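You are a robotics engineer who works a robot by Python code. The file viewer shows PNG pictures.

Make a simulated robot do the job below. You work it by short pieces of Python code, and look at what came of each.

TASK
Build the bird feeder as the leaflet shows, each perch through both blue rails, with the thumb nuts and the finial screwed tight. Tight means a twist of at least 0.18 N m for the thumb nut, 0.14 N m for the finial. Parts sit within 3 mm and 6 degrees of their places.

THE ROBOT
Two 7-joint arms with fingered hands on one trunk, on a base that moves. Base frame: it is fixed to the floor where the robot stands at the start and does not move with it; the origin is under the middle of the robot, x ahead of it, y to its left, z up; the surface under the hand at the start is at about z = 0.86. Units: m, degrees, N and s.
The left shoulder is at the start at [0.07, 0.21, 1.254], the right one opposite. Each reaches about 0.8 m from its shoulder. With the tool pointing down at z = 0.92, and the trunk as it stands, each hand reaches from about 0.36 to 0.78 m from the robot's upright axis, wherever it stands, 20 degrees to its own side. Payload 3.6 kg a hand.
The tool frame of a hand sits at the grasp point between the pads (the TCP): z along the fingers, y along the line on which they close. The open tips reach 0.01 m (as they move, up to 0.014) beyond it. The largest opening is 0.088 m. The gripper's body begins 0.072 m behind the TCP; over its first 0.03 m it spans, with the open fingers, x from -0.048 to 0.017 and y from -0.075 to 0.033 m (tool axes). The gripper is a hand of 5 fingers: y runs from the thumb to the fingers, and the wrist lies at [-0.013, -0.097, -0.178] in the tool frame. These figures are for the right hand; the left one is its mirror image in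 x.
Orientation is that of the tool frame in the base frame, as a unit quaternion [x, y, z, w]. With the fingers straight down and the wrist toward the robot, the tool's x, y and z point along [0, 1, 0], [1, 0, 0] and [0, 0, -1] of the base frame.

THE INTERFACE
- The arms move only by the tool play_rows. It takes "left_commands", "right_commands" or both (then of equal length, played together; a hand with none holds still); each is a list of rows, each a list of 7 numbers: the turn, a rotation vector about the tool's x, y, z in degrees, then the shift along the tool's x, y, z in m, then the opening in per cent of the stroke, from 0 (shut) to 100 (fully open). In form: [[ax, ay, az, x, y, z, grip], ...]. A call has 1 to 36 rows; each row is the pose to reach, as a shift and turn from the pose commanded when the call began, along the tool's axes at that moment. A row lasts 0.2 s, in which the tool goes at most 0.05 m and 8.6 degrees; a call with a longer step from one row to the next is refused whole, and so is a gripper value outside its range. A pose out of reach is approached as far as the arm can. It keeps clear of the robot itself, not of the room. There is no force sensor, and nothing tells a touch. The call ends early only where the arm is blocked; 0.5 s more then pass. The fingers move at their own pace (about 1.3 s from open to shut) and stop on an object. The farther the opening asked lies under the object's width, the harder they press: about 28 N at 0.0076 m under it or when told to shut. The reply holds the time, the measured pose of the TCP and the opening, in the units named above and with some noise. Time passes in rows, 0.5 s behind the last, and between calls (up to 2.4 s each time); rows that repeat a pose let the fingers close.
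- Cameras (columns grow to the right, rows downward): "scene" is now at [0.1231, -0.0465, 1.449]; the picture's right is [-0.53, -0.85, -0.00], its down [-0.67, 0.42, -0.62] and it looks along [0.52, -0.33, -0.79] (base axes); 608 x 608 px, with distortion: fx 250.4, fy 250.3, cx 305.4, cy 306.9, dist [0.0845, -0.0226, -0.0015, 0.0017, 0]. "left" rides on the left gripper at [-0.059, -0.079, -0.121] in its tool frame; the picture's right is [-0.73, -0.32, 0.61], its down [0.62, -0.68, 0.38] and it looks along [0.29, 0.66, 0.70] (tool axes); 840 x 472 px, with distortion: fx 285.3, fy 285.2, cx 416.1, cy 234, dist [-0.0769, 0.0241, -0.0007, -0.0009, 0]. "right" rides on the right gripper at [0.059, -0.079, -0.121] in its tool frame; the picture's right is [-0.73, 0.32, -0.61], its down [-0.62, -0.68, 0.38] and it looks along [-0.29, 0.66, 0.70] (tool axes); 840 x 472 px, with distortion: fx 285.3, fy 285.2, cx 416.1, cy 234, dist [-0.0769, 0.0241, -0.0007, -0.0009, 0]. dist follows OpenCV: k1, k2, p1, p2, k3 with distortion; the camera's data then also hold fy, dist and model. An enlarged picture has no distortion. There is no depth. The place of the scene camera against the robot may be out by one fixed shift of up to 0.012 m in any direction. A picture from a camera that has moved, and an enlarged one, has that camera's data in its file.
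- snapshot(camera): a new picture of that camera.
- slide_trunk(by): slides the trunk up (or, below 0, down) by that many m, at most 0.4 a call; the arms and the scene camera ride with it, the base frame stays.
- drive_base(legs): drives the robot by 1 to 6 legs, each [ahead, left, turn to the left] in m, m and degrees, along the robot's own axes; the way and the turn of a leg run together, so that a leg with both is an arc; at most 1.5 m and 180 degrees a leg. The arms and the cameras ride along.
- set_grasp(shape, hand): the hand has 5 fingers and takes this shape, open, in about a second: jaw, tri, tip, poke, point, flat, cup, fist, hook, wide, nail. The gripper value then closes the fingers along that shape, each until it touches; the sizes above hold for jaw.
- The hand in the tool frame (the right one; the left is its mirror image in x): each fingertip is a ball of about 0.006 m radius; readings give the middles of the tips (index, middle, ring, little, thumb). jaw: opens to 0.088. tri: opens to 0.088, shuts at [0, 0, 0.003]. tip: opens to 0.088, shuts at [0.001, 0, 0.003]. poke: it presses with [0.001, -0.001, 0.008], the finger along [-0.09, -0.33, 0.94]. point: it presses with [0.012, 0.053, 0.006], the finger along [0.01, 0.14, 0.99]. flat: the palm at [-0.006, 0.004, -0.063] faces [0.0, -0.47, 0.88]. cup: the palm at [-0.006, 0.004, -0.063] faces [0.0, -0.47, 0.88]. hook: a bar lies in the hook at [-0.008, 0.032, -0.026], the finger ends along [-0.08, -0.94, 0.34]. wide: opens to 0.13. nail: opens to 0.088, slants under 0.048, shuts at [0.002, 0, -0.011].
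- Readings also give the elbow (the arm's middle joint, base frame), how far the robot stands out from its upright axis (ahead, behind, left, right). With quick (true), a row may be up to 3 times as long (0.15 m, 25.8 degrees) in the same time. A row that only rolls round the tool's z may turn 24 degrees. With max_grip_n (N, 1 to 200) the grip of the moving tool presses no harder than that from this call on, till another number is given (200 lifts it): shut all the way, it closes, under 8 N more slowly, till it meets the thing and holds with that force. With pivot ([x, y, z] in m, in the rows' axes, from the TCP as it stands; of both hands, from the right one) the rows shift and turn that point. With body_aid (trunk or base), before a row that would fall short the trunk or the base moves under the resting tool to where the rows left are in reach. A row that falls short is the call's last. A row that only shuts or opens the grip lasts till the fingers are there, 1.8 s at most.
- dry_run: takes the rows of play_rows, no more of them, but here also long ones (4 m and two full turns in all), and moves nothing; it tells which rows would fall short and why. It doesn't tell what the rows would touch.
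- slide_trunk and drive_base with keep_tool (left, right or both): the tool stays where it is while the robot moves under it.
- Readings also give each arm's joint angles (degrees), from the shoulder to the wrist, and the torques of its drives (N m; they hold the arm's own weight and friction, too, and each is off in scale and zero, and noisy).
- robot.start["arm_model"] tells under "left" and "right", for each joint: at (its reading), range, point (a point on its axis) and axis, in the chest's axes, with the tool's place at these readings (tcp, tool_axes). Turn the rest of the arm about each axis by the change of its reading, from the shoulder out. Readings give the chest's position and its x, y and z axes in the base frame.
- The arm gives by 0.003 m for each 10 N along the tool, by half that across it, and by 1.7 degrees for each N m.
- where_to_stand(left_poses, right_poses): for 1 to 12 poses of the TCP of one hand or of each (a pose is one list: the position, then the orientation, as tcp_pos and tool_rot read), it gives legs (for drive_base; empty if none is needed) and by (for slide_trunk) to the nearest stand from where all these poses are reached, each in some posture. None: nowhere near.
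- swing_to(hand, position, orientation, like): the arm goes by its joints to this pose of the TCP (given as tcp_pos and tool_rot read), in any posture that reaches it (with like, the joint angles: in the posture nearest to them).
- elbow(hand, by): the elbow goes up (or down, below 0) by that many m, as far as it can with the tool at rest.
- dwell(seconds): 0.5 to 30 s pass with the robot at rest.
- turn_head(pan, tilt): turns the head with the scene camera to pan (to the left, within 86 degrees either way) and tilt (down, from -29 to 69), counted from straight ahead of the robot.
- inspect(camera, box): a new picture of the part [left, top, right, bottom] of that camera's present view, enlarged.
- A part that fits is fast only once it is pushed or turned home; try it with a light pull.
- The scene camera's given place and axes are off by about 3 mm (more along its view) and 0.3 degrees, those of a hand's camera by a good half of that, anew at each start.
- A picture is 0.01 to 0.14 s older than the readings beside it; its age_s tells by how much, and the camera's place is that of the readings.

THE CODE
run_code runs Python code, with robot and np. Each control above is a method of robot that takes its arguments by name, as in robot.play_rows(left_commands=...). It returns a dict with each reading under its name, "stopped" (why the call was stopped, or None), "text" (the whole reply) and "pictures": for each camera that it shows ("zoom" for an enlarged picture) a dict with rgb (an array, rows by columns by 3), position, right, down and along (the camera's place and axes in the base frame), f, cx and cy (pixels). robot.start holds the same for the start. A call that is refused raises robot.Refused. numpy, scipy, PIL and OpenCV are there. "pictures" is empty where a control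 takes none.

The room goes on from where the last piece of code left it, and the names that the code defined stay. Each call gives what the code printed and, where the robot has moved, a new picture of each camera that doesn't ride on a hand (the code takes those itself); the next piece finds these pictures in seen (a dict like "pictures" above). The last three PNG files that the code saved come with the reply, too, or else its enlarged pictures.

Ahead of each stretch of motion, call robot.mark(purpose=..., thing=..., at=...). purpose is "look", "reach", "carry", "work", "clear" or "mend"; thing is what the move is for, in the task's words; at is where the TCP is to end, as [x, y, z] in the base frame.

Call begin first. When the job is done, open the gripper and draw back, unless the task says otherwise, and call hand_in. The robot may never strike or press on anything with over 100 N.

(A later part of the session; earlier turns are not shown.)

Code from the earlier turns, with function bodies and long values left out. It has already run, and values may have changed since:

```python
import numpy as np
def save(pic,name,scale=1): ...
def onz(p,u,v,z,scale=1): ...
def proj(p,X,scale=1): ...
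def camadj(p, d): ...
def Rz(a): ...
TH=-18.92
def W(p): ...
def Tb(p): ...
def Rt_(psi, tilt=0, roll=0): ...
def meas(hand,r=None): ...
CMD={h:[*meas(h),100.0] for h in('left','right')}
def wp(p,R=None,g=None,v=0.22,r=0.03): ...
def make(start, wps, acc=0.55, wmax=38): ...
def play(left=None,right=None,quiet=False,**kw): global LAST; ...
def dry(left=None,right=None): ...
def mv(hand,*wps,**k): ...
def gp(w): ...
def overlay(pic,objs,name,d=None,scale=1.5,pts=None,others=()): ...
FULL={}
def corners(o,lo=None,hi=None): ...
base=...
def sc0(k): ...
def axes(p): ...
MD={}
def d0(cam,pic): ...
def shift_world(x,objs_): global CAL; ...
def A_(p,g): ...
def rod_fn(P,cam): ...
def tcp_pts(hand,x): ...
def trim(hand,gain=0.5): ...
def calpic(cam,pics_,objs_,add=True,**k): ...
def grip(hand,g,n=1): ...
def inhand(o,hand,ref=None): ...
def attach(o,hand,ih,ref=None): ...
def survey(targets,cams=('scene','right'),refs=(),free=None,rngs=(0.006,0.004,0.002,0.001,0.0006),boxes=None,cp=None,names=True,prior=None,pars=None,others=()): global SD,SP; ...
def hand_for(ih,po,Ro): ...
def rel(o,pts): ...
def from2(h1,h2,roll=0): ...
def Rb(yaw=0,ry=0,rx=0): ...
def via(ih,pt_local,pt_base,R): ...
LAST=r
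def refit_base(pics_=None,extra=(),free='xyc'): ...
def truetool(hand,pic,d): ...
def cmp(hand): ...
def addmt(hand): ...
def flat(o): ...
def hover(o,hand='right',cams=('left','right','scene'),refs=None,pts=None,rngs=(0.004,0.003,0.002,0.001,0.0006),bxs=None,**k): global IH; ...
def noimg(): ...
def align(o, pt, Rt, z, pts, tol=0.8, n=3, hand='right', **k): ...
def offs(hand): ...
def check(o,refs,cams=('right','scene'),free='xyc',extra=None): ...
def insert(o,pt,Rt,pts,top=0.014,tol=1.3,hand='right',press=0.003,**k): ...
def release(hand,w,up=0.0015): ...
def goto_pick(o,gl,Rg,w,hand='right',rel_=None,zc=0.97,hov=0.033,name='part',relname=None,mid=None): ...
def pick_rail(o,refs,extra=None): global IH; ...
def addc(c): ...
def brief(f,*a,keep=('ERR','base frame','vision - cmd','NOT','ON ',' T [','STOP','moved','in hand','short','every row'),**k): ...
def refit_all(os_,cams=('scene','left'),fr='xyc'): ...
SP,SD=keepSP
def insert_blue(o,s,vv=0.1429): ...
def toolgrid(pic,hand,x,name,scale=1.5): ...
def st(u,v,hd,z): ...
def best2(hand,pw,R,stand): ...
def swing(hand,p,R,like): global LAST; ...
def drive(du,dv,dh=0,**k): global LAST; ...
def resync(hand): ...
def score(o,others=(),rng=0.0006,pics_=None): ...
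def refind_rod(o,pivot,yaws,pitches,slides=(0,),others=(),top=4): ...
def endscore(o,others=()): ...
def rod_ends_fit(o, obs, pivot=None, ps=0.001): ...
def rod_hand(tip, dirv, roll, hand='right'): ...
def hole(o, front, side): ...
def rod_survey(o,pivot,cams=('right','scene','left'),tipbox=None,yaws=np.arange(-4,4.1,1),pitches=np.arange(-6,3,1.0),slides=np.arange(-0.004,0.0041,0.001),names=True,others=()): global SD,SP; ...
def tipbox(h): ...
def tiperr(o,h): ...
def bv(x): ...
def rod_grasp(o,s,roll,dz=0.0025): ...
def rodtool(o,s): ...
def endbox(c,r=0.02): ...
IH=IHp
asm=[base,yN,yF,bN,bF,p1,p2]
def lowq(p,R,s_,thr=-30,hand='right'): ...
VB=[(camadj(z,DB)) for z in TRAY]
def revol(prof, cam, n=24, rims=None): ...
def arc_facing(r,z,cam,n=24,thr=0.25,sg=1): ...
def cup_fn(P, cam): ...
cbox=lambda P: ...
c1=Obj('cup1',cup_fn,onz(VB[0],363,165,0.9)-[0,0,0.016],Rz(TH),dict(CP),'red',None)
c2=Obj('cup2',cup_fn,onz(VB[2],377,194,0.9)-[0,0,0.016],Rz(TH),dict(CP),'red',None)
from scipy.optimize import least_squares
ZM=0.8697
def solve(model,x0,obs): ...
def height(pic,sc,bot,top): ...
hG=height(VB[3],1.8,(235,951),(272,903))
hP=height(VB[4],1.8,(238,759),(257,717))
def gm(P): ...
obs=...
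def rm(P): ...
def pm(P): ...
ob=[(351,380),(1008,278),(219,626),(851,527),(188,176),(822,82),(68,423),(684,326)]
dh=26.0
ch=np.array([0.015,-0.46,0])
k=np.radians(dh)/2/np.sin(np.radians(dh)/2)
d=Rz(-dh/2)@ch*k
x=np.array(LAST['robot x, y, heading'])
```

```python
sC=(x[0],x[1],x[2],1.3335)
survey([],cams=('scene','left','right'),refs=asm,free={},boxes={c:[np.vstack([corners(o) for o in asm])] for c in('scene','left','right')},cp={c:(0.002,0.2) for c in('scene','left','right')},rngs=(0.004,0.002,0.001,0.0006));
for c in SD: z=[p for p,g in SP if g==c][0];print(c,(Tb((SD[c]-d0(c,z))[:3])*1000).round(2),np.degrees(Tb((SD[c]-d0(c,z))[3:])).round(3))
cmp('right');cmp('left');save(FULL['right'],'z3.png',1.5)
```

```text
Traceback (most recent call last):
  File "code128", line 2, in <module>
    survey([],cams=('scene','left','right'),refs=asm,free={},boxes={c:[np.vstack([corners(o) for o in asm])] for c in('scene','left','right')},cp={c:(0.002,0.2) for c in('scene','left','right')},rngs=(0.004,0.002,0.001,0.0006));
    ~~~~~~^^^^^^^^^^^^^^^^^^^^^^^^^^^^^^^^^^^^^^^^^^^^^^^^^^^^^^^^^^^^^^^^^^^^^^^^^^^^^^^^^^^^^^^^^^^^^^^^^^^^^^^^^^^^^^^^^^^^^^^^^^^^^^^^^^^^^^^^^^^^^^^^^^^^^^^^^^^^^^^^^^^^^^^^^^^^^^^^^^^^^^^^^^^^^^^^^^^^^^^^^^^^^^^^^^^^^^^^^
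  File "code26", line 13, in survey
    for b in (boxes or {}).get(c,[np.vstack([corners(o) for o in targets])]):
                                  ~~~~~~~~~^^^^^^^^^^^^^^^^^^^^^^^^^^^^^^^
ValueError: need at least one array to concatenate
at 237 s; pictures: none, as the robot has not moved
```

```python
def asmbox(): return np.vstack([corners(o) for o in asm])
def camcheck(cams=('scene','left','right'),cp=(0.002,0.2),rngs=(0.004,0.002,0.001,0.0006),names=True):
    brief(survey,[base],cams=cams,refs=asm[1:],free={},boxes={c:[asmbox()] for c in cams},cp={c:cp for c in cams},rngs=rngs,names=names,keep=('med px',))
    for c in SD: z=[p for p,g in SP if g==c][0];print(c,(Tb((SD[c]-d0(c,z))[:3])*1000).round(2),np.degrees(Tb((SD[c]-d0(c,z))[3:])).round(3))
camcheck()
cmp('right');cmp('left');save(FULL['right'],'z3.png',1.5)
```

```text
scene base 160 / 299 med px 0.14;   scene yN 180 / 191 med px 0.09;   scene yF 179 / 191 med px 0.10;   scene bN 176 / 205 med px 0.19;   scene bF 166 / 173 med px 0.19;   scene p1 96 / 140 med px 0.08;   scene p2 121 / 138 med px 0.05;   left base 142 / 296 med px 0.21;   left yN 183 / 183 med px 0.08;   left yF 148 / 183 med px 0.17;   left bN 77 / 87 med px 0.14;   left bF 155 / 205 med px 0.26;   left p1 61 / 140 med px 0.31;   left p2 105 / 138 med px 0.11;   right base 26 / 296 med px 0.28;   right yN 91 / 191 med px 0.11;   right bF 88 / 197 med px 0.26;   right p1 76 / 140 med px 0.14;
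scene [-1.66 -1.05  0.3 ] [-0.056 -0.004  0.027]
left [-1.59 -1.95  0.34] [-0.004 -0.155  0.022]
right [ 0.91 -0.16 -0.12] [-0.134  0.076  0.063]
right vision - cmd [-2.76 -0.96  1.44] [-0.19  0.07  0.32]
right vision - read [-0.51 -0.69  1.14] [ 0.02  0.05 -0.01]
left vision - cmd [-5.42 -4.99  2.63] [ 0.18 -0.31  0.29]
left vision - read [-0.84 -1.65  0.83] [ 0.1  -0.26  0.03]
at 237 s; pictures: z1.png, z2.png, z3.png
```

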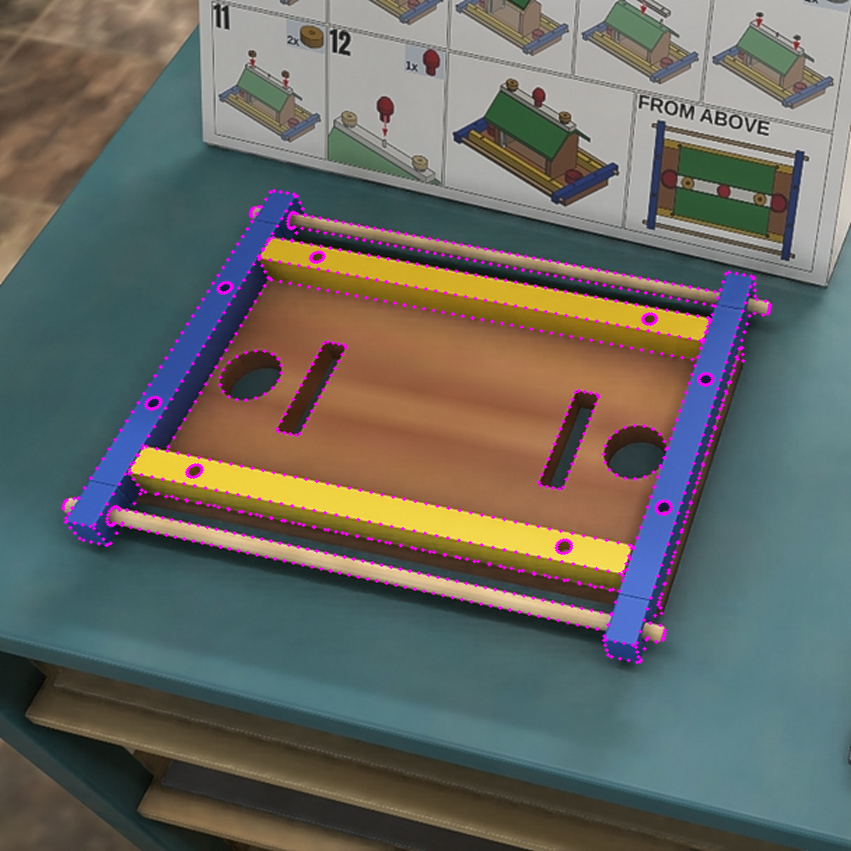

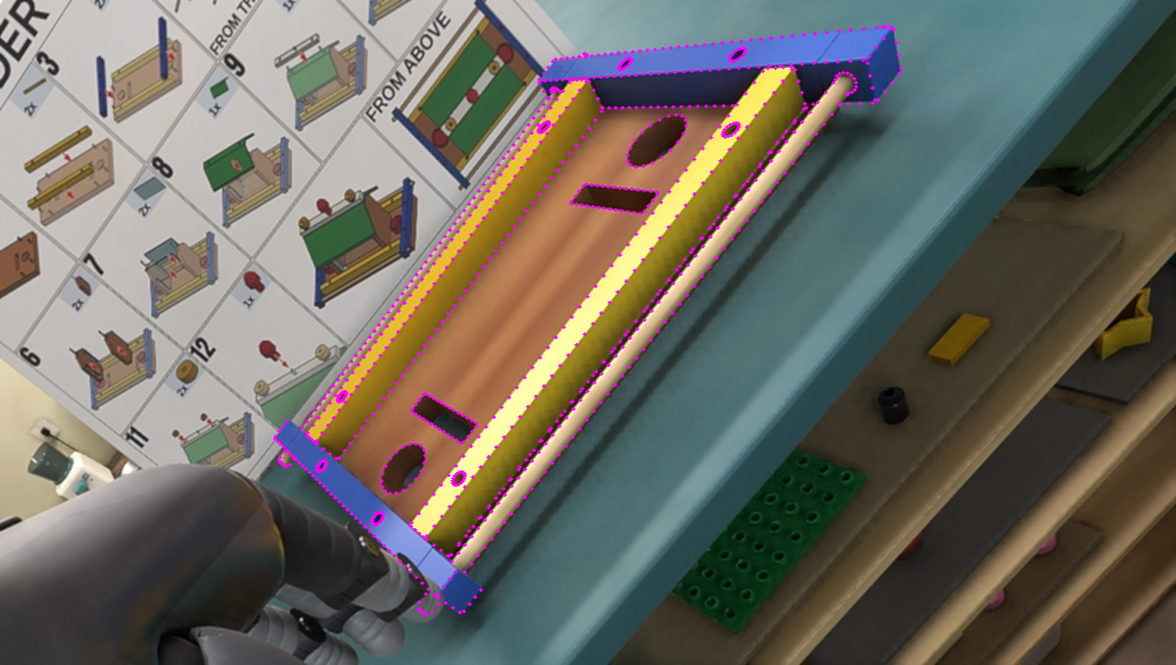

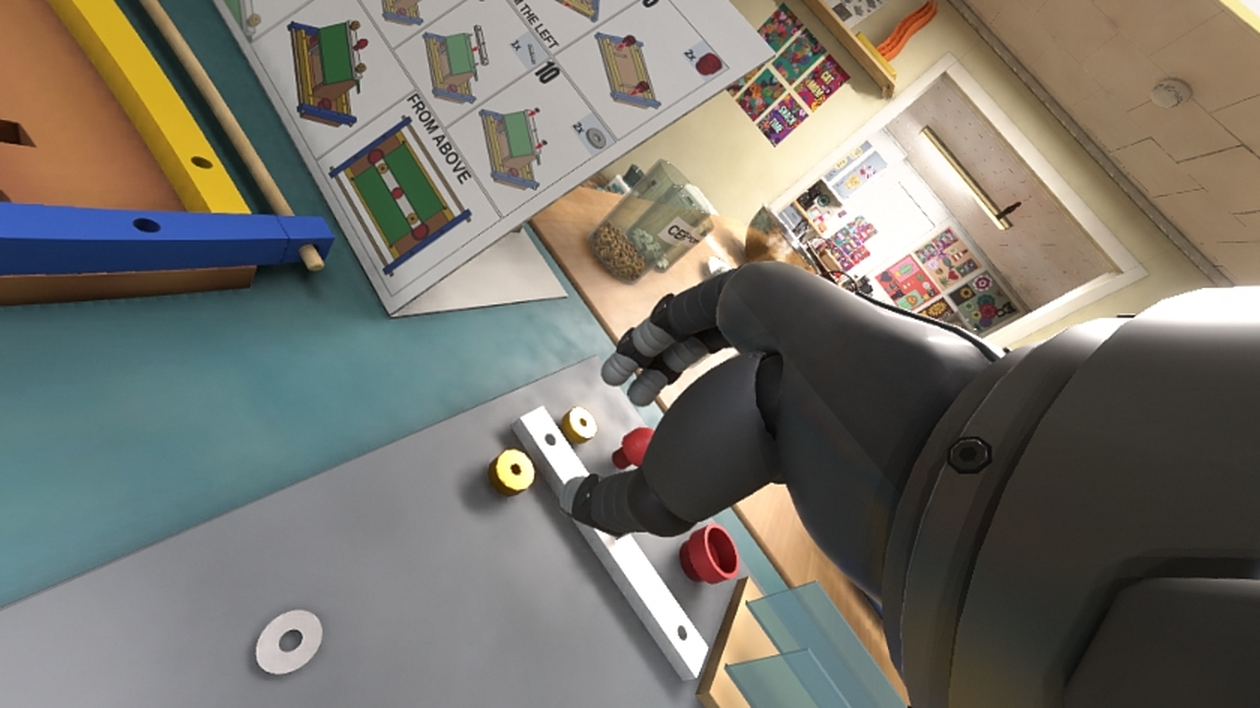

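```python
z=[p for p,g in SP if g=='scene'][0];MD['scene']=MD['scene']+np.r_[axes(z).T@(SD['scene']-d0('scene',z))[:3],axes(z).T@(SD['scene']-d0('scene',z))[3:]]
for h in('right','left'):
    p,R=meas(h);tp,tR=truetool(h,[p for p,g in SP if g==h][0],SD[h]);CMD[h][0]=(p+tp)/2;CMD[h][1]=tR
def sCz(z): return (sC[0],sC[1],sC[2],z)
for z_ in(1.333,1.28,1.24,1.2):
    print(z_,'cupL',[(t,best2('right',base.w([0,0.112,0.013]),Rt_(10,t),sCz(z_))) for t in(10,15,20,25,30)],'cupR',best2('right',base.w([0,-0.112,0.013]),Rt_(0,0),sCz(z_)))
for z_ in(1.333,1.28,1.24):
    print(z_,'cup2',[(ps,t,best2('right',c2.p+[0,0,0.012],Rt_(ps,t),sCz(z_))) for ps in(-60,-30) for t in(0,20)],'cup1',[(ps,t,best2('right',c1.p+[0,0,0.012],Rt_(ps,t),sCz(z_))) for ps in(20,) for t in(0,20)])
```

```text
1.333 cupL [(10, '  none  '), (15, ' 12/ 12 '), (20, ' 19/ 21 '), (25, ' 22/ 25 '), (30, ' 24/ 28 ')] cupR   6/ 11 
1.28 cupL [(10, ' 15/ 20 '), (15, ' 17/ 24 '), (20, ' 19/ 27 '), (25, ' 23/ 30 '), (30, ' 26/ 33 ')] cupR   1/ 10 
1.24 cupL [(10, '  9/ 22 '), (15, ' 11/ 25 '), (20, ' 14/ 28 '), (25, ' 17/ 31 '), (30, ' 20/ 32 ')] cupR  -1/  9 
1.2 cupL [(10, '  5/ 22 '), (15, '  6/ 24 '), (20, '  9/ 27 '), (25, ' 11/ 29 '), (30, ' 14/ 30 ')] cupR  -1/  9 
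1.333 cup2 [(-60, 0, ' 23/ -1 '), (-60, 20, ' 21/ -1 '), (-30, 0, ' 22/ -1 '), (-30, 20, ' 22/ -1 ')] cup1 [(20, 0, ' 57/ 57 '), (20, 20, ' 43/ 16 ')]
1.28 cup2 [(-60, 0, ' 19/ -1 '), (-60, 20, ' 18/ -1 '), (-30, 0, ' 15/ -1 '), (-30, 20, ' 21/ -1 ')] cup1 [(20, 0, ' 55/ 58 '), (20, 20, ' 54/ 29 ')]
1.24 cup2 [(-60, 0, ' 14/ -1 '), (-60, 20, ' 12/ -1 '), (-30, 0, ' 11/ -1 '), (-30, 20, ' 19/ -1 ')] cup1 [(20, 0, ' 49/ -1 '), (20, 20, ' 52/ -1 ')]
at 237 s; pictures: none, as the robot has not moved
```

```python
def cup_grasp(o,R): return o.w([0,0,0.0098])-R[:,2]*0.003
RG=Rt_(20,10);G=cup_grasp(c1,RG)
seq=mv('right',wp(G+W([-0.02,0.01,0.08]),RG,gp(0.054),r=0.04),wp(G+[0,0,0.032],v=0.12))
r=dry(right=seq)
if 'every row' in r['text']:
    robot.mark(purpose='reach',thing='red cup',at=G.tolist());play(right=seq)
    survey([c1],cams=('scene','right'),refs=asm,free={c1:'xy'},boxes={'scene':[corners(c1),asmbox()],'right':[corners(c1)]},rngs=(0.003,0.002,0.001,0.0006),cp={'scene':(0.0005,0.05),'right':(0.001,0.1)});cmp('right');save(FULL['right'],'z2.png',1.5)
```

```text
every row is in reach
right fingertips at the last pose, as now bent (base frame): [[0.604, -0.545, 0.925], [0.604, -0.559, 0.924], [0.572, -0.582, 0.97], [0.571, -0.593, 0.974], [0.552, -0.553, 0.925]]
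t 239.3 stopped: None
  right T [ 0.7246 -0.3374  0.9271] err mm [-1.  -1.  -1.4] deg [-0.07 -0.12 -0.03] open 0.0546 q [-4.9, 48.1, 18.0, 74.2, 56.6, -50.3, 0.8] tq [7.31, 16.03, 3.15, 3.24, 0.02, 0.36, 0.07]
   scene cup1 59 / 85 med px 0.21;   scene base 161 / 299 med px 0.13;   scene yN 180 / 191 med px 0.10;   scene yF 180 / 191 med px 0.11;   scene bN 175 / 205 med px 0.21;   scene bF 166 / 173 med px 0.18;   scene p1 89 / 140 med px 0.09;   scene p2 121 / 138 med px 0.03;   right cup1 60 / 76 med px 0.17;
cup1 T[ 0.7256 -0.3365  0.8837] yaw 0.00 ry 0.00 rx 0.00 {}
base T[0.4837 0.1128 0.8783] yaw -0.09 ry 0.00 rx 0.00 {}
yN T[0.5566 0.113  0.8983] yaw -0.08 ry 0.00 rx 0.00 {}
yF T[0.4117 0.1128 0.8983] yaw 0.24 ry 0.00 rx 0.00 {}
bN T[0.4845 0.2543 0.8984] yaw 89.95 ry 0.40 rx 0.03 {}
bF T[ 0.4841 -0.0289  0.8985] yaw 90.39 ry -0.05 rx -0.17 {}
p1 T[0.5867 0.1123 0.8877] yaw -0.43 ry 6.08 rx -0.12 {}
p2 T[0.383  0.1135 0.8877] yaw -0.08 ry -19.99 rx -0.08 {}
  cam scene [-0.6  -6.64  7.94] [-0.109  0.095 -0.03 ]
  cam right [-2.85 -2.21  2.69] [ 0.114 -0.138 -0.024]
  sd [0.1  0.07 0.1  0.12 0.12 0.15 0.16 0.13 0.13 0.12 0.13 0.55]
right vision - cmd [-0.94 -1.34  0.62] [-0.1  -0.2  -0.08]
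right vision - read [ 0.06 -0.36  1.97] [-0.03 -0.08 -0.05]
at 239 s; pictures: scene, z1.png, z3.png, z2.png
```

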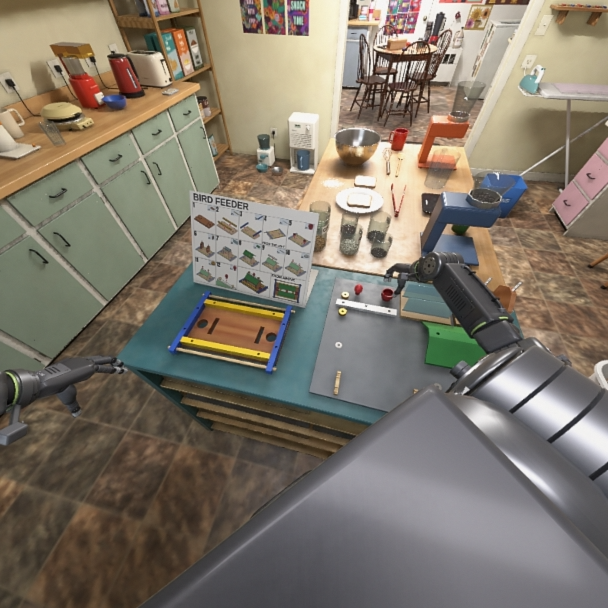

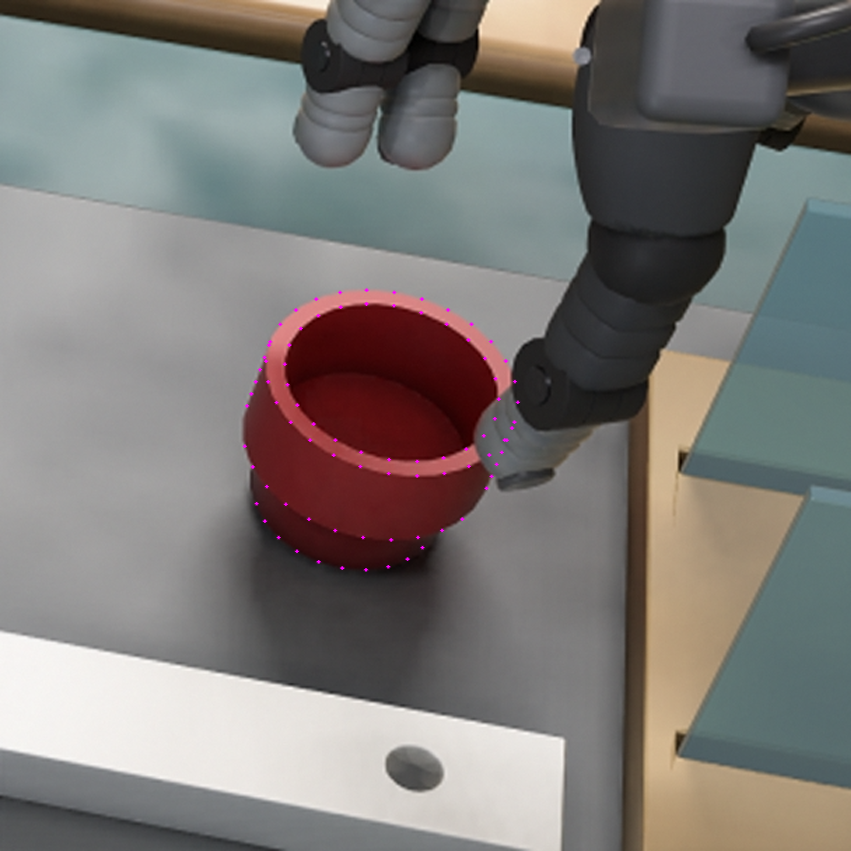

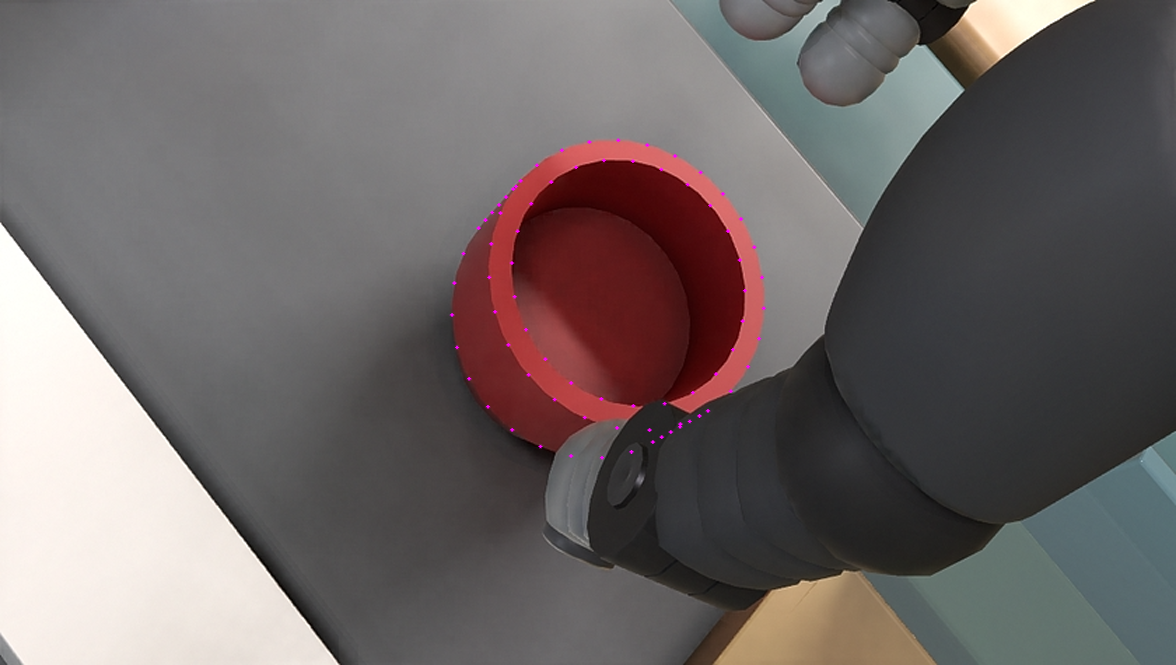

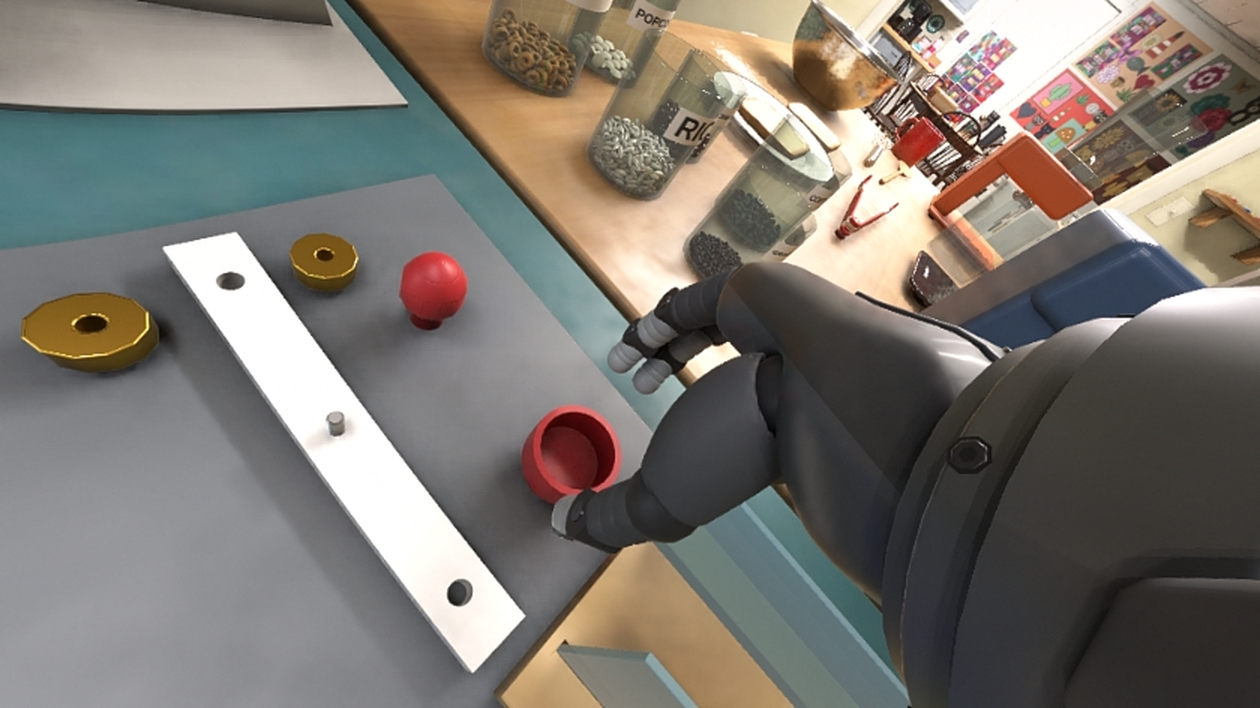

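```python
VR=[camadj(FULL['right'],SD['right'])]+[camadj(robot.inspect(camera='right',box=b)['pictures']['zoom'],SD['right']) for b in([0,140,200,270],[170,140,330,240],[170,240,370,460])]
of=offs('right');G=cup_grasp(c1,RG)-of*0.7
seq=mv('right',wp(G,RG,v=0.07));play(right=seq+[(G,RG,gp(0.02))],max_grip_n=8);print(LAST['right_fingertips'])
def cup_hover(o,pt,**k):
    global IH
    attach(o,'right',IH)
    b=np.vstack([corners(o),endbox(base.w(pt),0.05)])
    brief(survey,[o],cams=('scene','left','right'),refs=asm,free={o:'xyzab'},boxes={'scene':[b,asmbox()],'left':[b],'right':[b]},rngs=(0.004,0.003,0.002,0.001,0.0006),cp={'scene':(0.0005,0.05),'left':(0.001,0.1),'right':(0.001,0.1)},names=False,keep=('cup',),**k)
    for j,i in enumerate((0,2,3)): overlay(SP[i][0],[o]+asm,f'z{j+1}.png',SD[SP[i][1]],scale=1)
    IH=inhand(o,'right');x=(base.loc(o.w([[0,0,0],[0,0,-0.014]]))-pt)*1000;print('ERR shoulder, foot',x.round(2).tolist());return x
IH=inhand(c1,'right',ref=(G+of*0.7,RG))
PTc=np.array([0,-0.112,0]);Rc=Rz(TH-20)
P,R=hand_for(IH,base.w(PTc+[0,0,0.026]),Rc)
seq=mv('right',wp(G+[0,0,0.07],v=0.15,r=0.03),wp(P+W([0.02,-0.05,0.05]),R,r=0.05),wp(P+[0,0,0.025],r=0.015),wp(P,v=0.08))
r=dry(right=seq)
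if 'every row' in r['text']:
    robot.mark(purpose='carry',thing='red cup',at=(P-[0,0,0.026]).tolist());play(right=seq);x=cup_hover(c1,PTc)
```

```text
t 241.7 stopped: None
  right T [ 0.7259 -0.3367  0.8944] err mm [-0.5 -0.7 -1.6] deg [-0.12 -0.22 -0.04] open 0.0308 q [-2.0, 45.7, 15.2, 67.9, 56.9, -46.3, -3.7] tq [7.86, 16.75, 2.88, 3.2, 0.08, 0.34, 0.01]
[[0.007, 0.0223, 0.004], [-0.0069, 0.0215, 0.0037], [-0.0212, -0.0056, -0.0503], [-0.0299, -0.0074, -0.055], [-0.0008, -0.0239, 0.0027]]
cup1 in hand [-1.7  0.  12.7] [-19.72  -3.4   -9.41]
every row is in reach
right fingertips at the last pose, as now bent (base frame): [[0.482, -0.156, 0.914], [0.476, -0.168, 0.911], [0.443, -0.182, 0.962], [0.439, -0.19, 0.965], [0.436, -0.147, 0.913]]
t 246.4 stopped: None
  right T [0.4845 0.0035 0.9158] err mm [ 1.   3.2 -1.2] deg [ 0.12 -0.02 -0.19] open 0.0312 q [72.4, 35.6, -113.7, 100.6, 29.1, -76.5, 136.9] tq [16.89, 1.75, 3.32, 0.71, -0.35, -0.12, -0.06]
   scene base 30 / 299 med px 0.52;   scene yN 24 / 191 med px 0.31;   scene yF 67 / 191 med px 0.23;   scene bF 66 / 173 med px 0.17;   scene p1 22 / 140 med px 0.33;   scene p2 35 / 138 med px 0.09;   scene base 106 / 299 med px 0.15;   scene yN 109 / 191 med px 0.11;   scene yF 180 / 191 med px 0.09;   scene bN 174 / 205 med px 0.18;   scene bF 85 / 173 med px 0.15;   scene p1 59 / 140 med px 0.13;   scene p2 121 / 138 med px 0.04;   left cup1 57 / 85 med px 0.13;   left base 60 / 296 med px 0.12;   left yN 95 / 183 med px 0.14;   left yF 88 / 183 med px 0.49;   left bF 98 / 205 med px 0.40;   left p1 35 / 140 med px 0.11;   left p2 49 / 138 med px 0.26;   right cup1 59 / 81 med px 0.13;   right base 35 / 244 med px 0.07;   right yN 46 / 183 med px 0.15;   right yF 29 / 85 med px 0.23;   right bF 31 / 197 med px 0.27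;   right p1 18 / 138 med px 0.10;
cup1 T[0.4829 0.0048 0.9053] yaw -19.99 ry 1.45 rx 0.59 {}
cup1 in hand [ 2.4 -0.7 12.3] [-19.95  -1.98  -8.81]
ERR shoulder, foot [[-0.66, 3.99, 27.02], [-0.94, 4.25, 13.03]]
at 246 s; pictures: scene, z1.png, z2.png, z3.png
```

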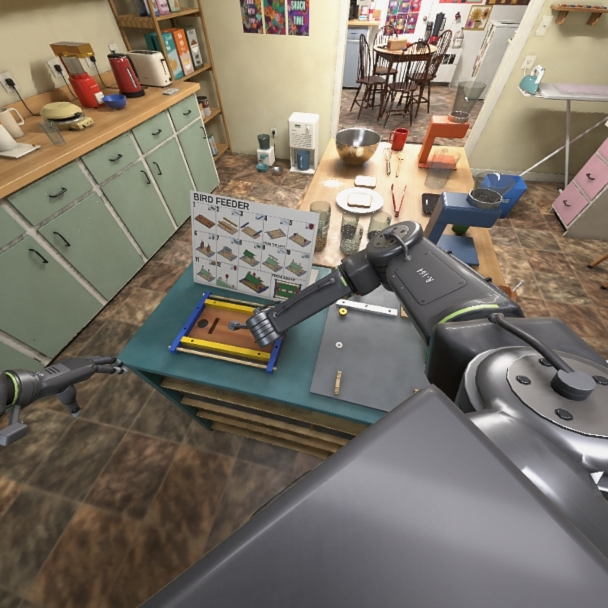

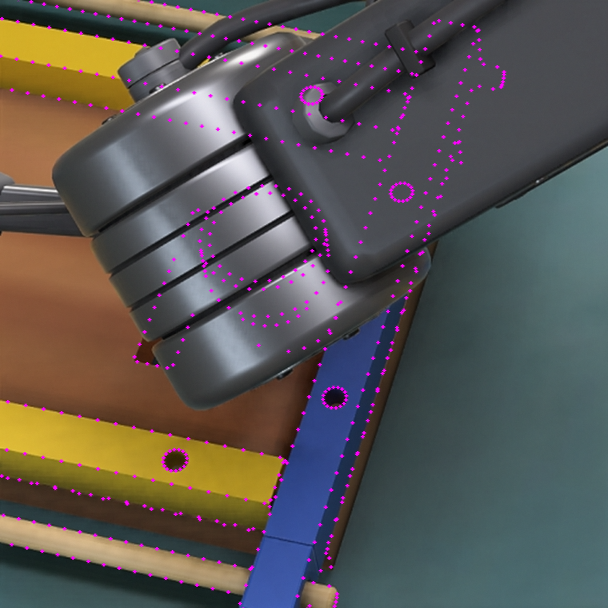

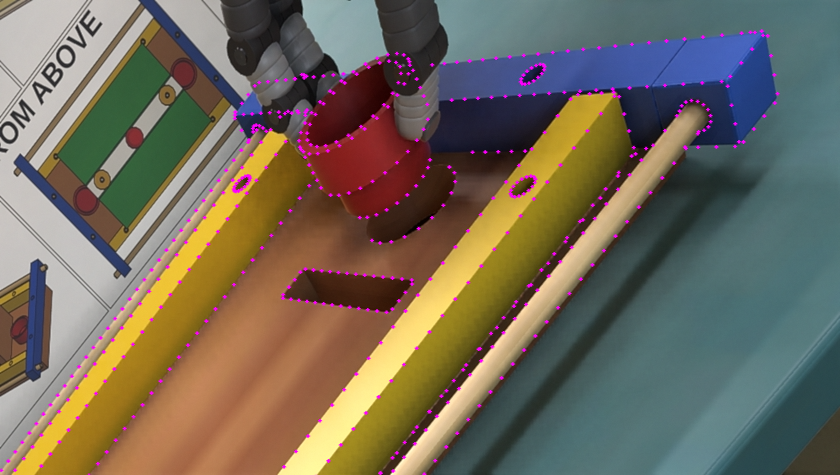

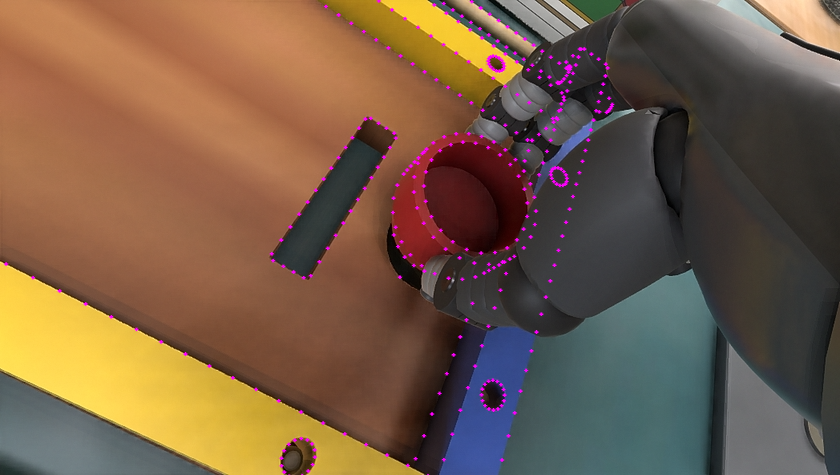

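```python
P,R=hand_for(IH,base.w(PTc+[0,0,0.0165]),Rc)
play(right=mv('right',wp(P+[0,0,0.004],R,v=0.025,r=0.002),wp(P,v=0.02),wmax=10));x=cup_hover(c1,PTc)
```

```text
t 247.7 stopped: None
  right T [ 0.4844 -0.0033  0.9051] err mm [ 0.5  0.2 -1.5] deg [ 0.11  0.04 -0.04] open 0.0313 q [71.2, 34.9, -114.3, 99.7, 27.7, -77.2, 137.3] tq [16.86, 2.02, 3.34, 1.27, -0.35, -0.29, 0.06]
   scene base 21 / 299 med px 0.50;   scene yN 33 / 191 med px 0.37;   scene yF 66 / 191 med px 0.25;   scene bF 52 / 173 med px 0.18;   scene p1 31 / 140 med px 0.22;   scene p2 35 / 138 med px 0.12;   scene base 102 / 299 med px 0.14;   scene yN 118 / 191 med px 0.10;   scene yF 180 / 191 med px 0.08;   scene bN 175 / 205 med px 0.18;   scene bF 69 / 173 med px 0.18;   scene p1 68 / 140 med px 0.15;   scene p2 121 / 138 med px 0.04;   left cup1 55 / 85 med px 0.14;   left base 54 / 296 med px 0.15;   left yN 97 / 183 med px 0.12;   left yF 90 / 183 med px 0.47;   left bF 103 / 205 med px 0.42;   left p1 36 / 140 med px 0.10;   left p2 50 / 138 med px 0.28;   right cup1 59 / 81 med px 0.17;   right base 34 / 244 med px 0.07;   right yN 50 / 183 med px 0.17;   right yF 33 / 85 med px 0.18;   right bF 30 / 197 med px 0.29;   right p1 25 / 140 med px 0.11;
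cup1 T[ 0.4832 -0.0003  0.8955] yaw -20.00 ry -0.03 rx 0.16 {}
cup1 in hand [ 1.4 -0.9 11.4] [-19.95  -2.    -8.65]
ERR shoulder, foot [[-0.25, -1.12, 17.24], [-0.23, -1.08, 3.24]]
at 248 s; pictures: scene, z1.png, z2.png, z3.png
```

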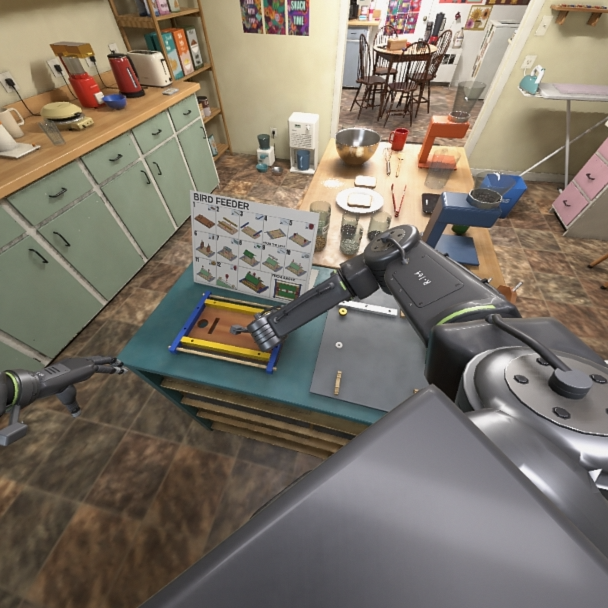

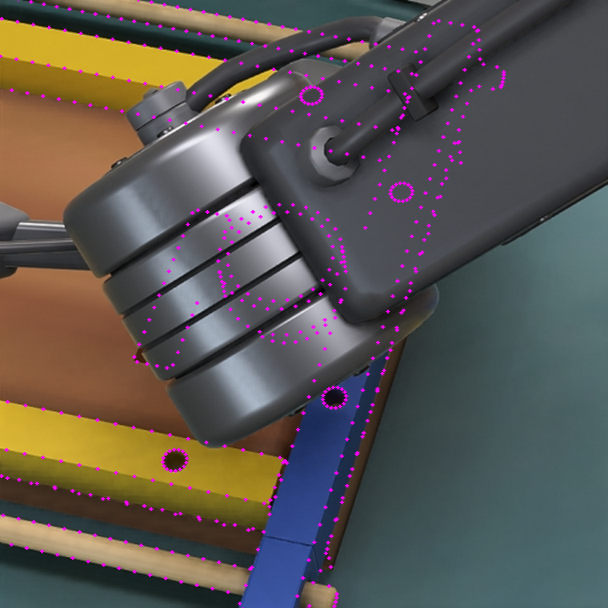

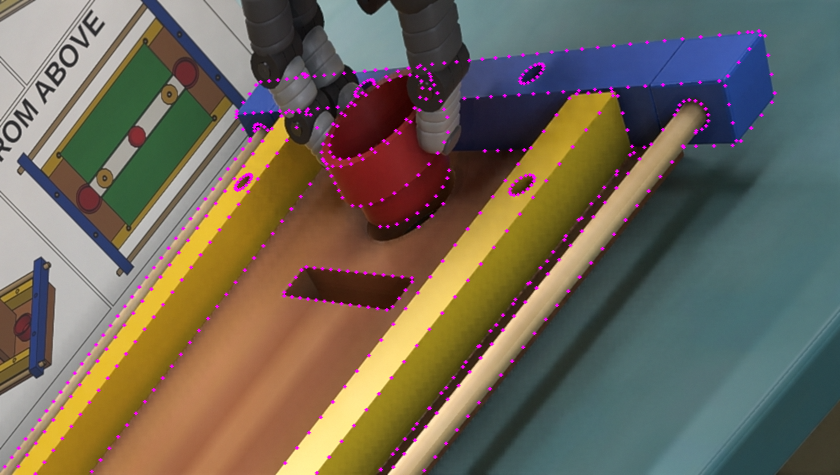

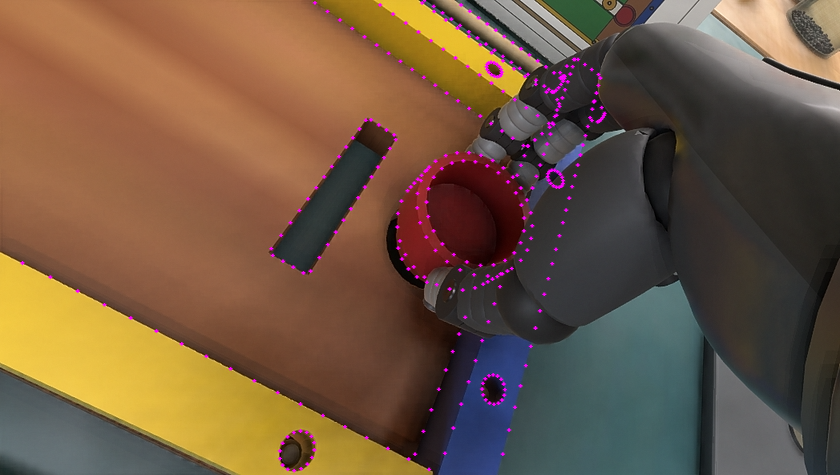

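```python
p0=CMD['right'][0].copy();d=bv([0.0002,0.0009,0])
robot.mark(purpose='work',thing='red cup',at=(p0+d-[0,0,0.0172]).tolist())
play(right=mv('right',wp(p0+d-[0,0,0.002],v=0.01,r=0),wp(p0+d-[0,0,0.007],v=0.012,r=0),wp(p0+d-[0,0,0.0195],v=0.025)))
IH0=IH;IH=(IH[0]+CMD['right'][1].T@[0,0,0.0023],IH[1]);x=cup_hover(c1,PTc)
```

```text
t 249.3 stopped: None
  right T [ 0.4856 -0.0014  0.8875] err mm [1.5 1.2 0.4] deg [ 0.21 -0.02 -0.13] open 0.0315 q [68.9, 33.6, -114.3, 96.4, 26.3, -75.5, 137.7] tq [12.92, 0.41, 2.5, 0.93, 0.06, 0.03, -0.08]
   scene base 15 / 299 med px 0.44;   scene yN 46 / 191 med px 0.24;   scene yF 62 / 191 med px 0.31;   scene bF 36 / 173 med px 0.14;   scene p1 43 / 140 med px 0.14;   scene p2 35 / 138 med px 0.16;   scene base 98 / 299 med px 0.18;   scene yN 133 / 191 med px 0.11;   scene yF 175 / 191 med px 0.10;   scene bN 175 / 205 med px 0.21;   scene bF 53 / 173 med px 0.19;   scene p1 74 / 140 med px 0.15;   scene p2 121 / 138 med px 0.05;   left cup1 49 / 85 med px 0.15;   left base 49 / 296 med px 0.15;   left yN 97 / 183 med px 0.17;   left yF 91 / 183 med px 0.44;   left bF 116 / 205 med px 0.42;   left p1 36 / 140 med px 0.06;   left p2 51 / 138 med px 0.28;   right cup1 53 / 81 med px 0.11;   right base 34 / 244 med px 0.12;   right yN 53 / 183 med px 0.24;   right yF 30 / 85 med px 0.15;   right bF 30 / 197 med px 0.39;   right p1 27 / 140 med px 0.13;
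cup1 T[0.4831 0.0002 0.8785] yaw -20.01 ry 0.08 rx -0.06 {}
cup1 in hand [ 1.4 -1.2  8.9] [-19.97  -1.89  -8.87]
ERR shoulder, foot [[-0.42, -0.61, 0.24], [-0.45, -0.62, -13.76]]
at 249 s; pictures: scene, z1.png, z2.png, z3.png
```

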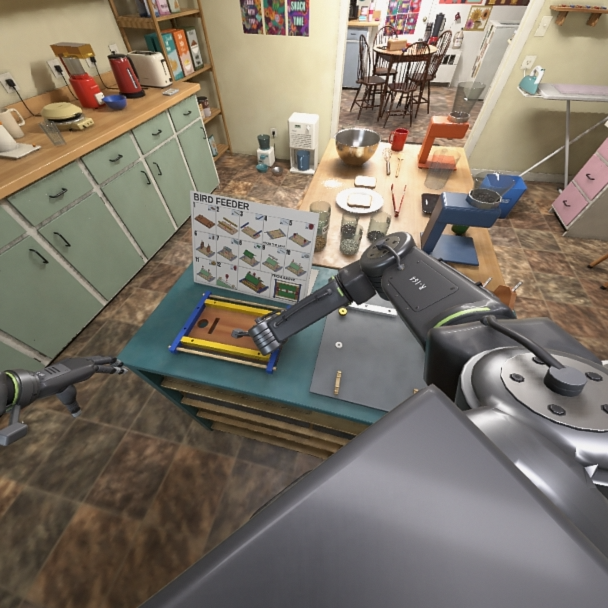

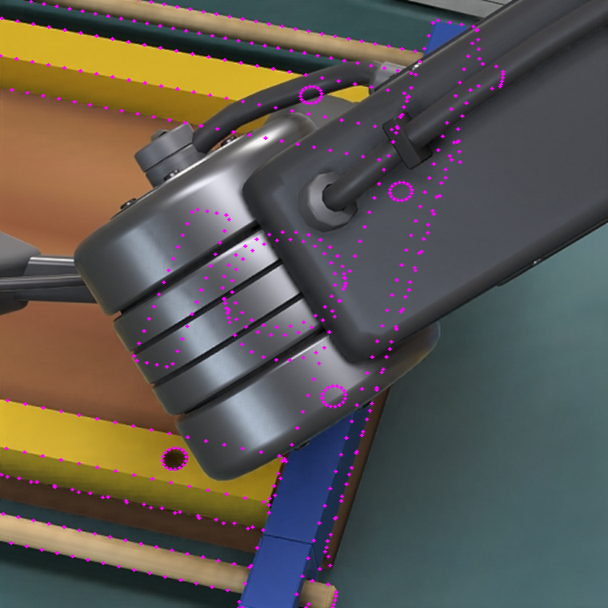

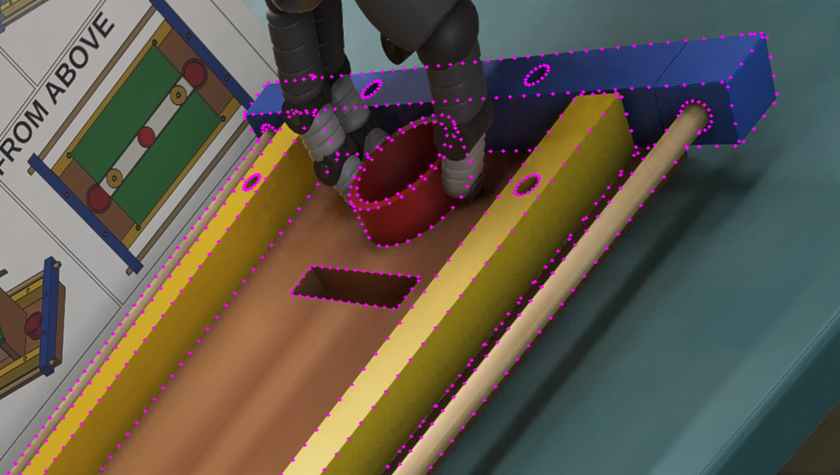

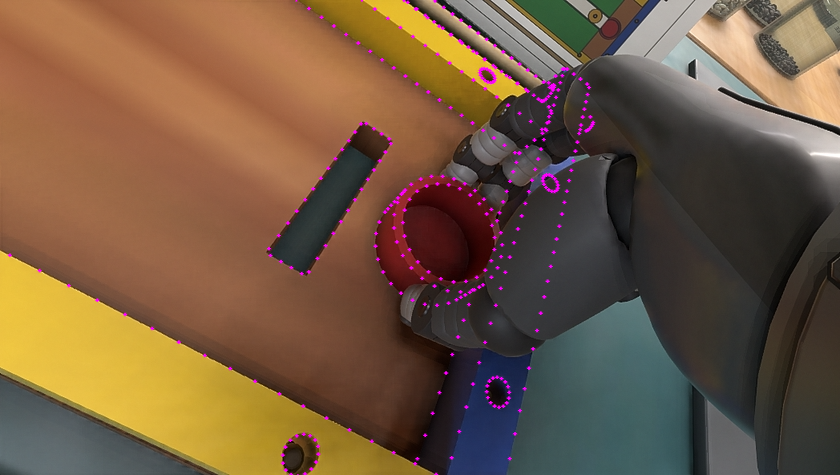

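```python
p0=CMD['right'][0].copy()
play(right=mv('right',wp(p0+[0,0,0.0055],v=0.015)),max_grip_n=4)
IH=(IH[0]+CMD['right'][1].T@[0,0,-0.004],IH[1]);x=brief(cup_hover,c1,PTc,keep=('ERR',));noimg()
```

```text
t 250.3 stopped: None
  right T [ 0.4853 -0.0007  0.8916] err mm [ 1.2  1.9 -1. ] deg [ 0.05 -0.05 -0.04] open 0.0325 q [70.2, 33.7, -115.3, 97.3, 27.0, -75.7, 138.2] tq [18.12, 2.0, 3.58, 1.18, -0.26, -0.26, -0.03]
ERR shoulder, foot [[-0.2, -0.51, 3.27], [0.08, -0.54, -10.72]]
at 250 s; pictures: scene, z2.png, z3.png, z1.png
```

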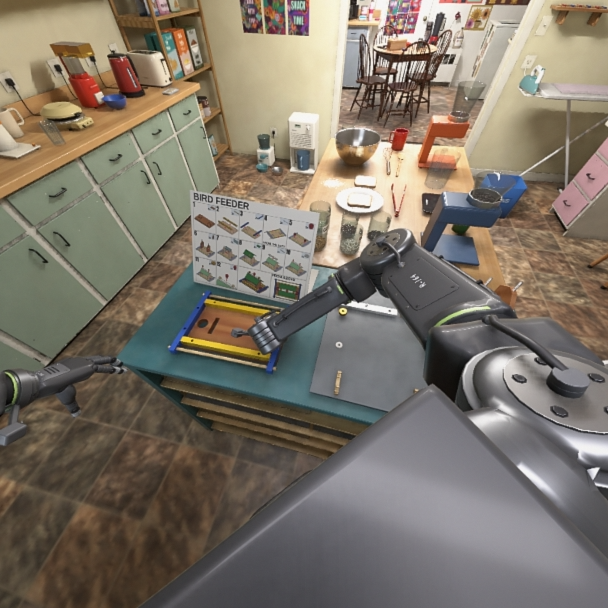

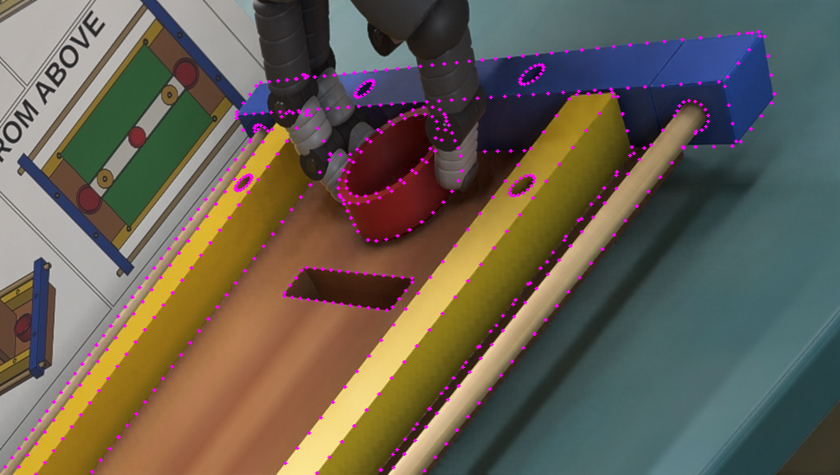

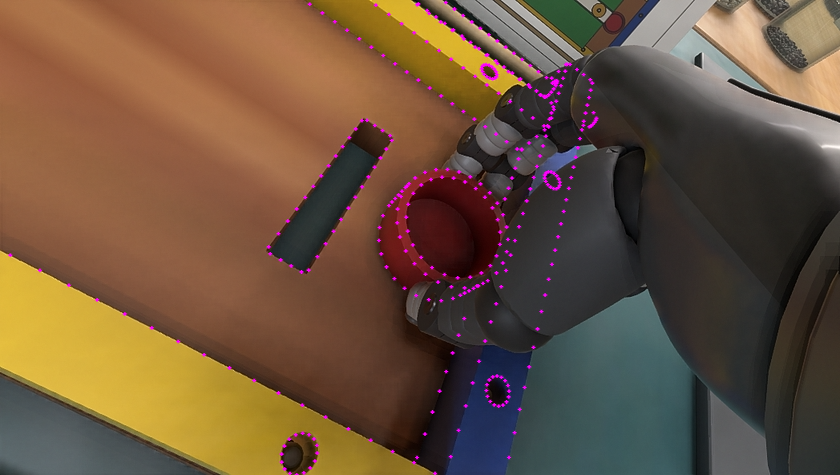

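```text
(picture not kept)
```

```python
p0=CMD['right'][0].copy()
play(right=mv('right',wp(p0-[0,0,0.006],v=0.015)),max_grip_n=12)
c1.p=base.w(PTc);c1.R=Rz(TH)
p0,R0,g0=CMD['right']
rel_=[(p0+[0,0,0.002],R0,g0),(p0+[0,0,0.003],R0,gp(0.048))];rel_+=make(rel_[-1],[wp(p0+[0,0,0.08],g=gp(0.054),v=0.15)])
RG=Rt_(-30,18);G=cup_grasp(c2,RG)
q,m=lowq(G+[0,0,0.07],RG,sC);print(q,m,lowq(G,RG,sC))
robot.mark(purpose='clear',thing='red cup',at=rel_[-1][0].tolist());play(right=rel_)
robot.mark(purpose='reach',thing='red cup',at=G.tolist());swing('right',G+[0,0,0.075],RG,q)
play(right=mv('right',wp(G+[0,0,0.032],v=0.12)))
brief(survey,[c2,c1],cams=('scene','right','left'),refs=asm,free={c2:'xy',c1:'xyz'},boxes={'scene':[asmbox()],'right':[corners(c2)],'left':[asmbox()]},rngs=(0.003,0.002,0.001,0.0006),cp={'scene':(0.0005,0.05),'right':(0.0005,0.1),'left':(0.001,0.1)},keep=('cup1 T','cup2 T'));print(base.loc(c1.p)*1000);cmp('right');save(FULL['right'],'z3.png',1.5)
```

```text
t 251.3 stopped: None
  right T [ 0.485  -0.0004  0.8877] err mm [0.9 2.3 1.1] deg [ 0.14 -0.12 -0.05] open 0.0303 q [69.7, 33.4, -115.2, 96.6, 26.6, -75.4, 138.3] tq [11.96, 0.36, 2.13, 0.93, 0.2, 0.16, -0.12]
[-45.  -1.  69. 122.  43. -58.  26.] 21 (array([-43.,  -1.,  62., 111.,  41., -47.,  22.]), 22)
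t 253.0 stopped: None
  right T [ 0.485  -0.0034  0.9672] err mm [ 0.9 -0.8  0.6] deg [ 0.05 -0.04 -0.2 ] open 0.055 q [83.4, 36.3, -119.9, 108.3, 35.7, -79.4, 139.2] tq [18.44, -0.07, 3.66, 0.22, -0.25, -0.22, -0.05]
t 257.7 stopped: None
  right T [ 0.4619 -0.5589  0.9718] err mm [ 0.3 -1.3  0.4] deg [ 0.05 -0.05  0.08] open 0.0558 q [-46.1, -0.8, 69.5, 122.5, 44.1, -58.1, 26.7] tq [-7.91, 4.91, 2.69, 3.69, 0.04, 0.38, -0.05]
t 258.7 stopped: None
  right T [ 0.4627 -0.5592  0.9282] err mm [ 1.1 -1.5 -0.2] deg [ 0.09 -0.31  0.16] open 0.0558 q [-46.4, -0.9, 64.0, 116.4, 42.1, -49.9, 25.8] tq [-9.1, 5.91, 2.67, 3.49, -0.04, 0.38, 0.04]
cup2 T[ 0.4616 -0.5553  0.8837] yaw 0.00 ry 0.00 rx 0.00 {}
cup1 T[0.4842 0.0011 0.8785] yaw 0.00 ry 0.00 rx 0.00 {}
[   0.7169 -111.6708    0.2504]
right vision - cmd [-0.47 -1.09  0.8 ] [ 0.03 -0.28  0.11]
right vision - read [-1.59  0.41  0.95] [-0.06  0.04 -0.05]
at 259 s; pictures: scene, z1.png, z2.png, z3.png
```

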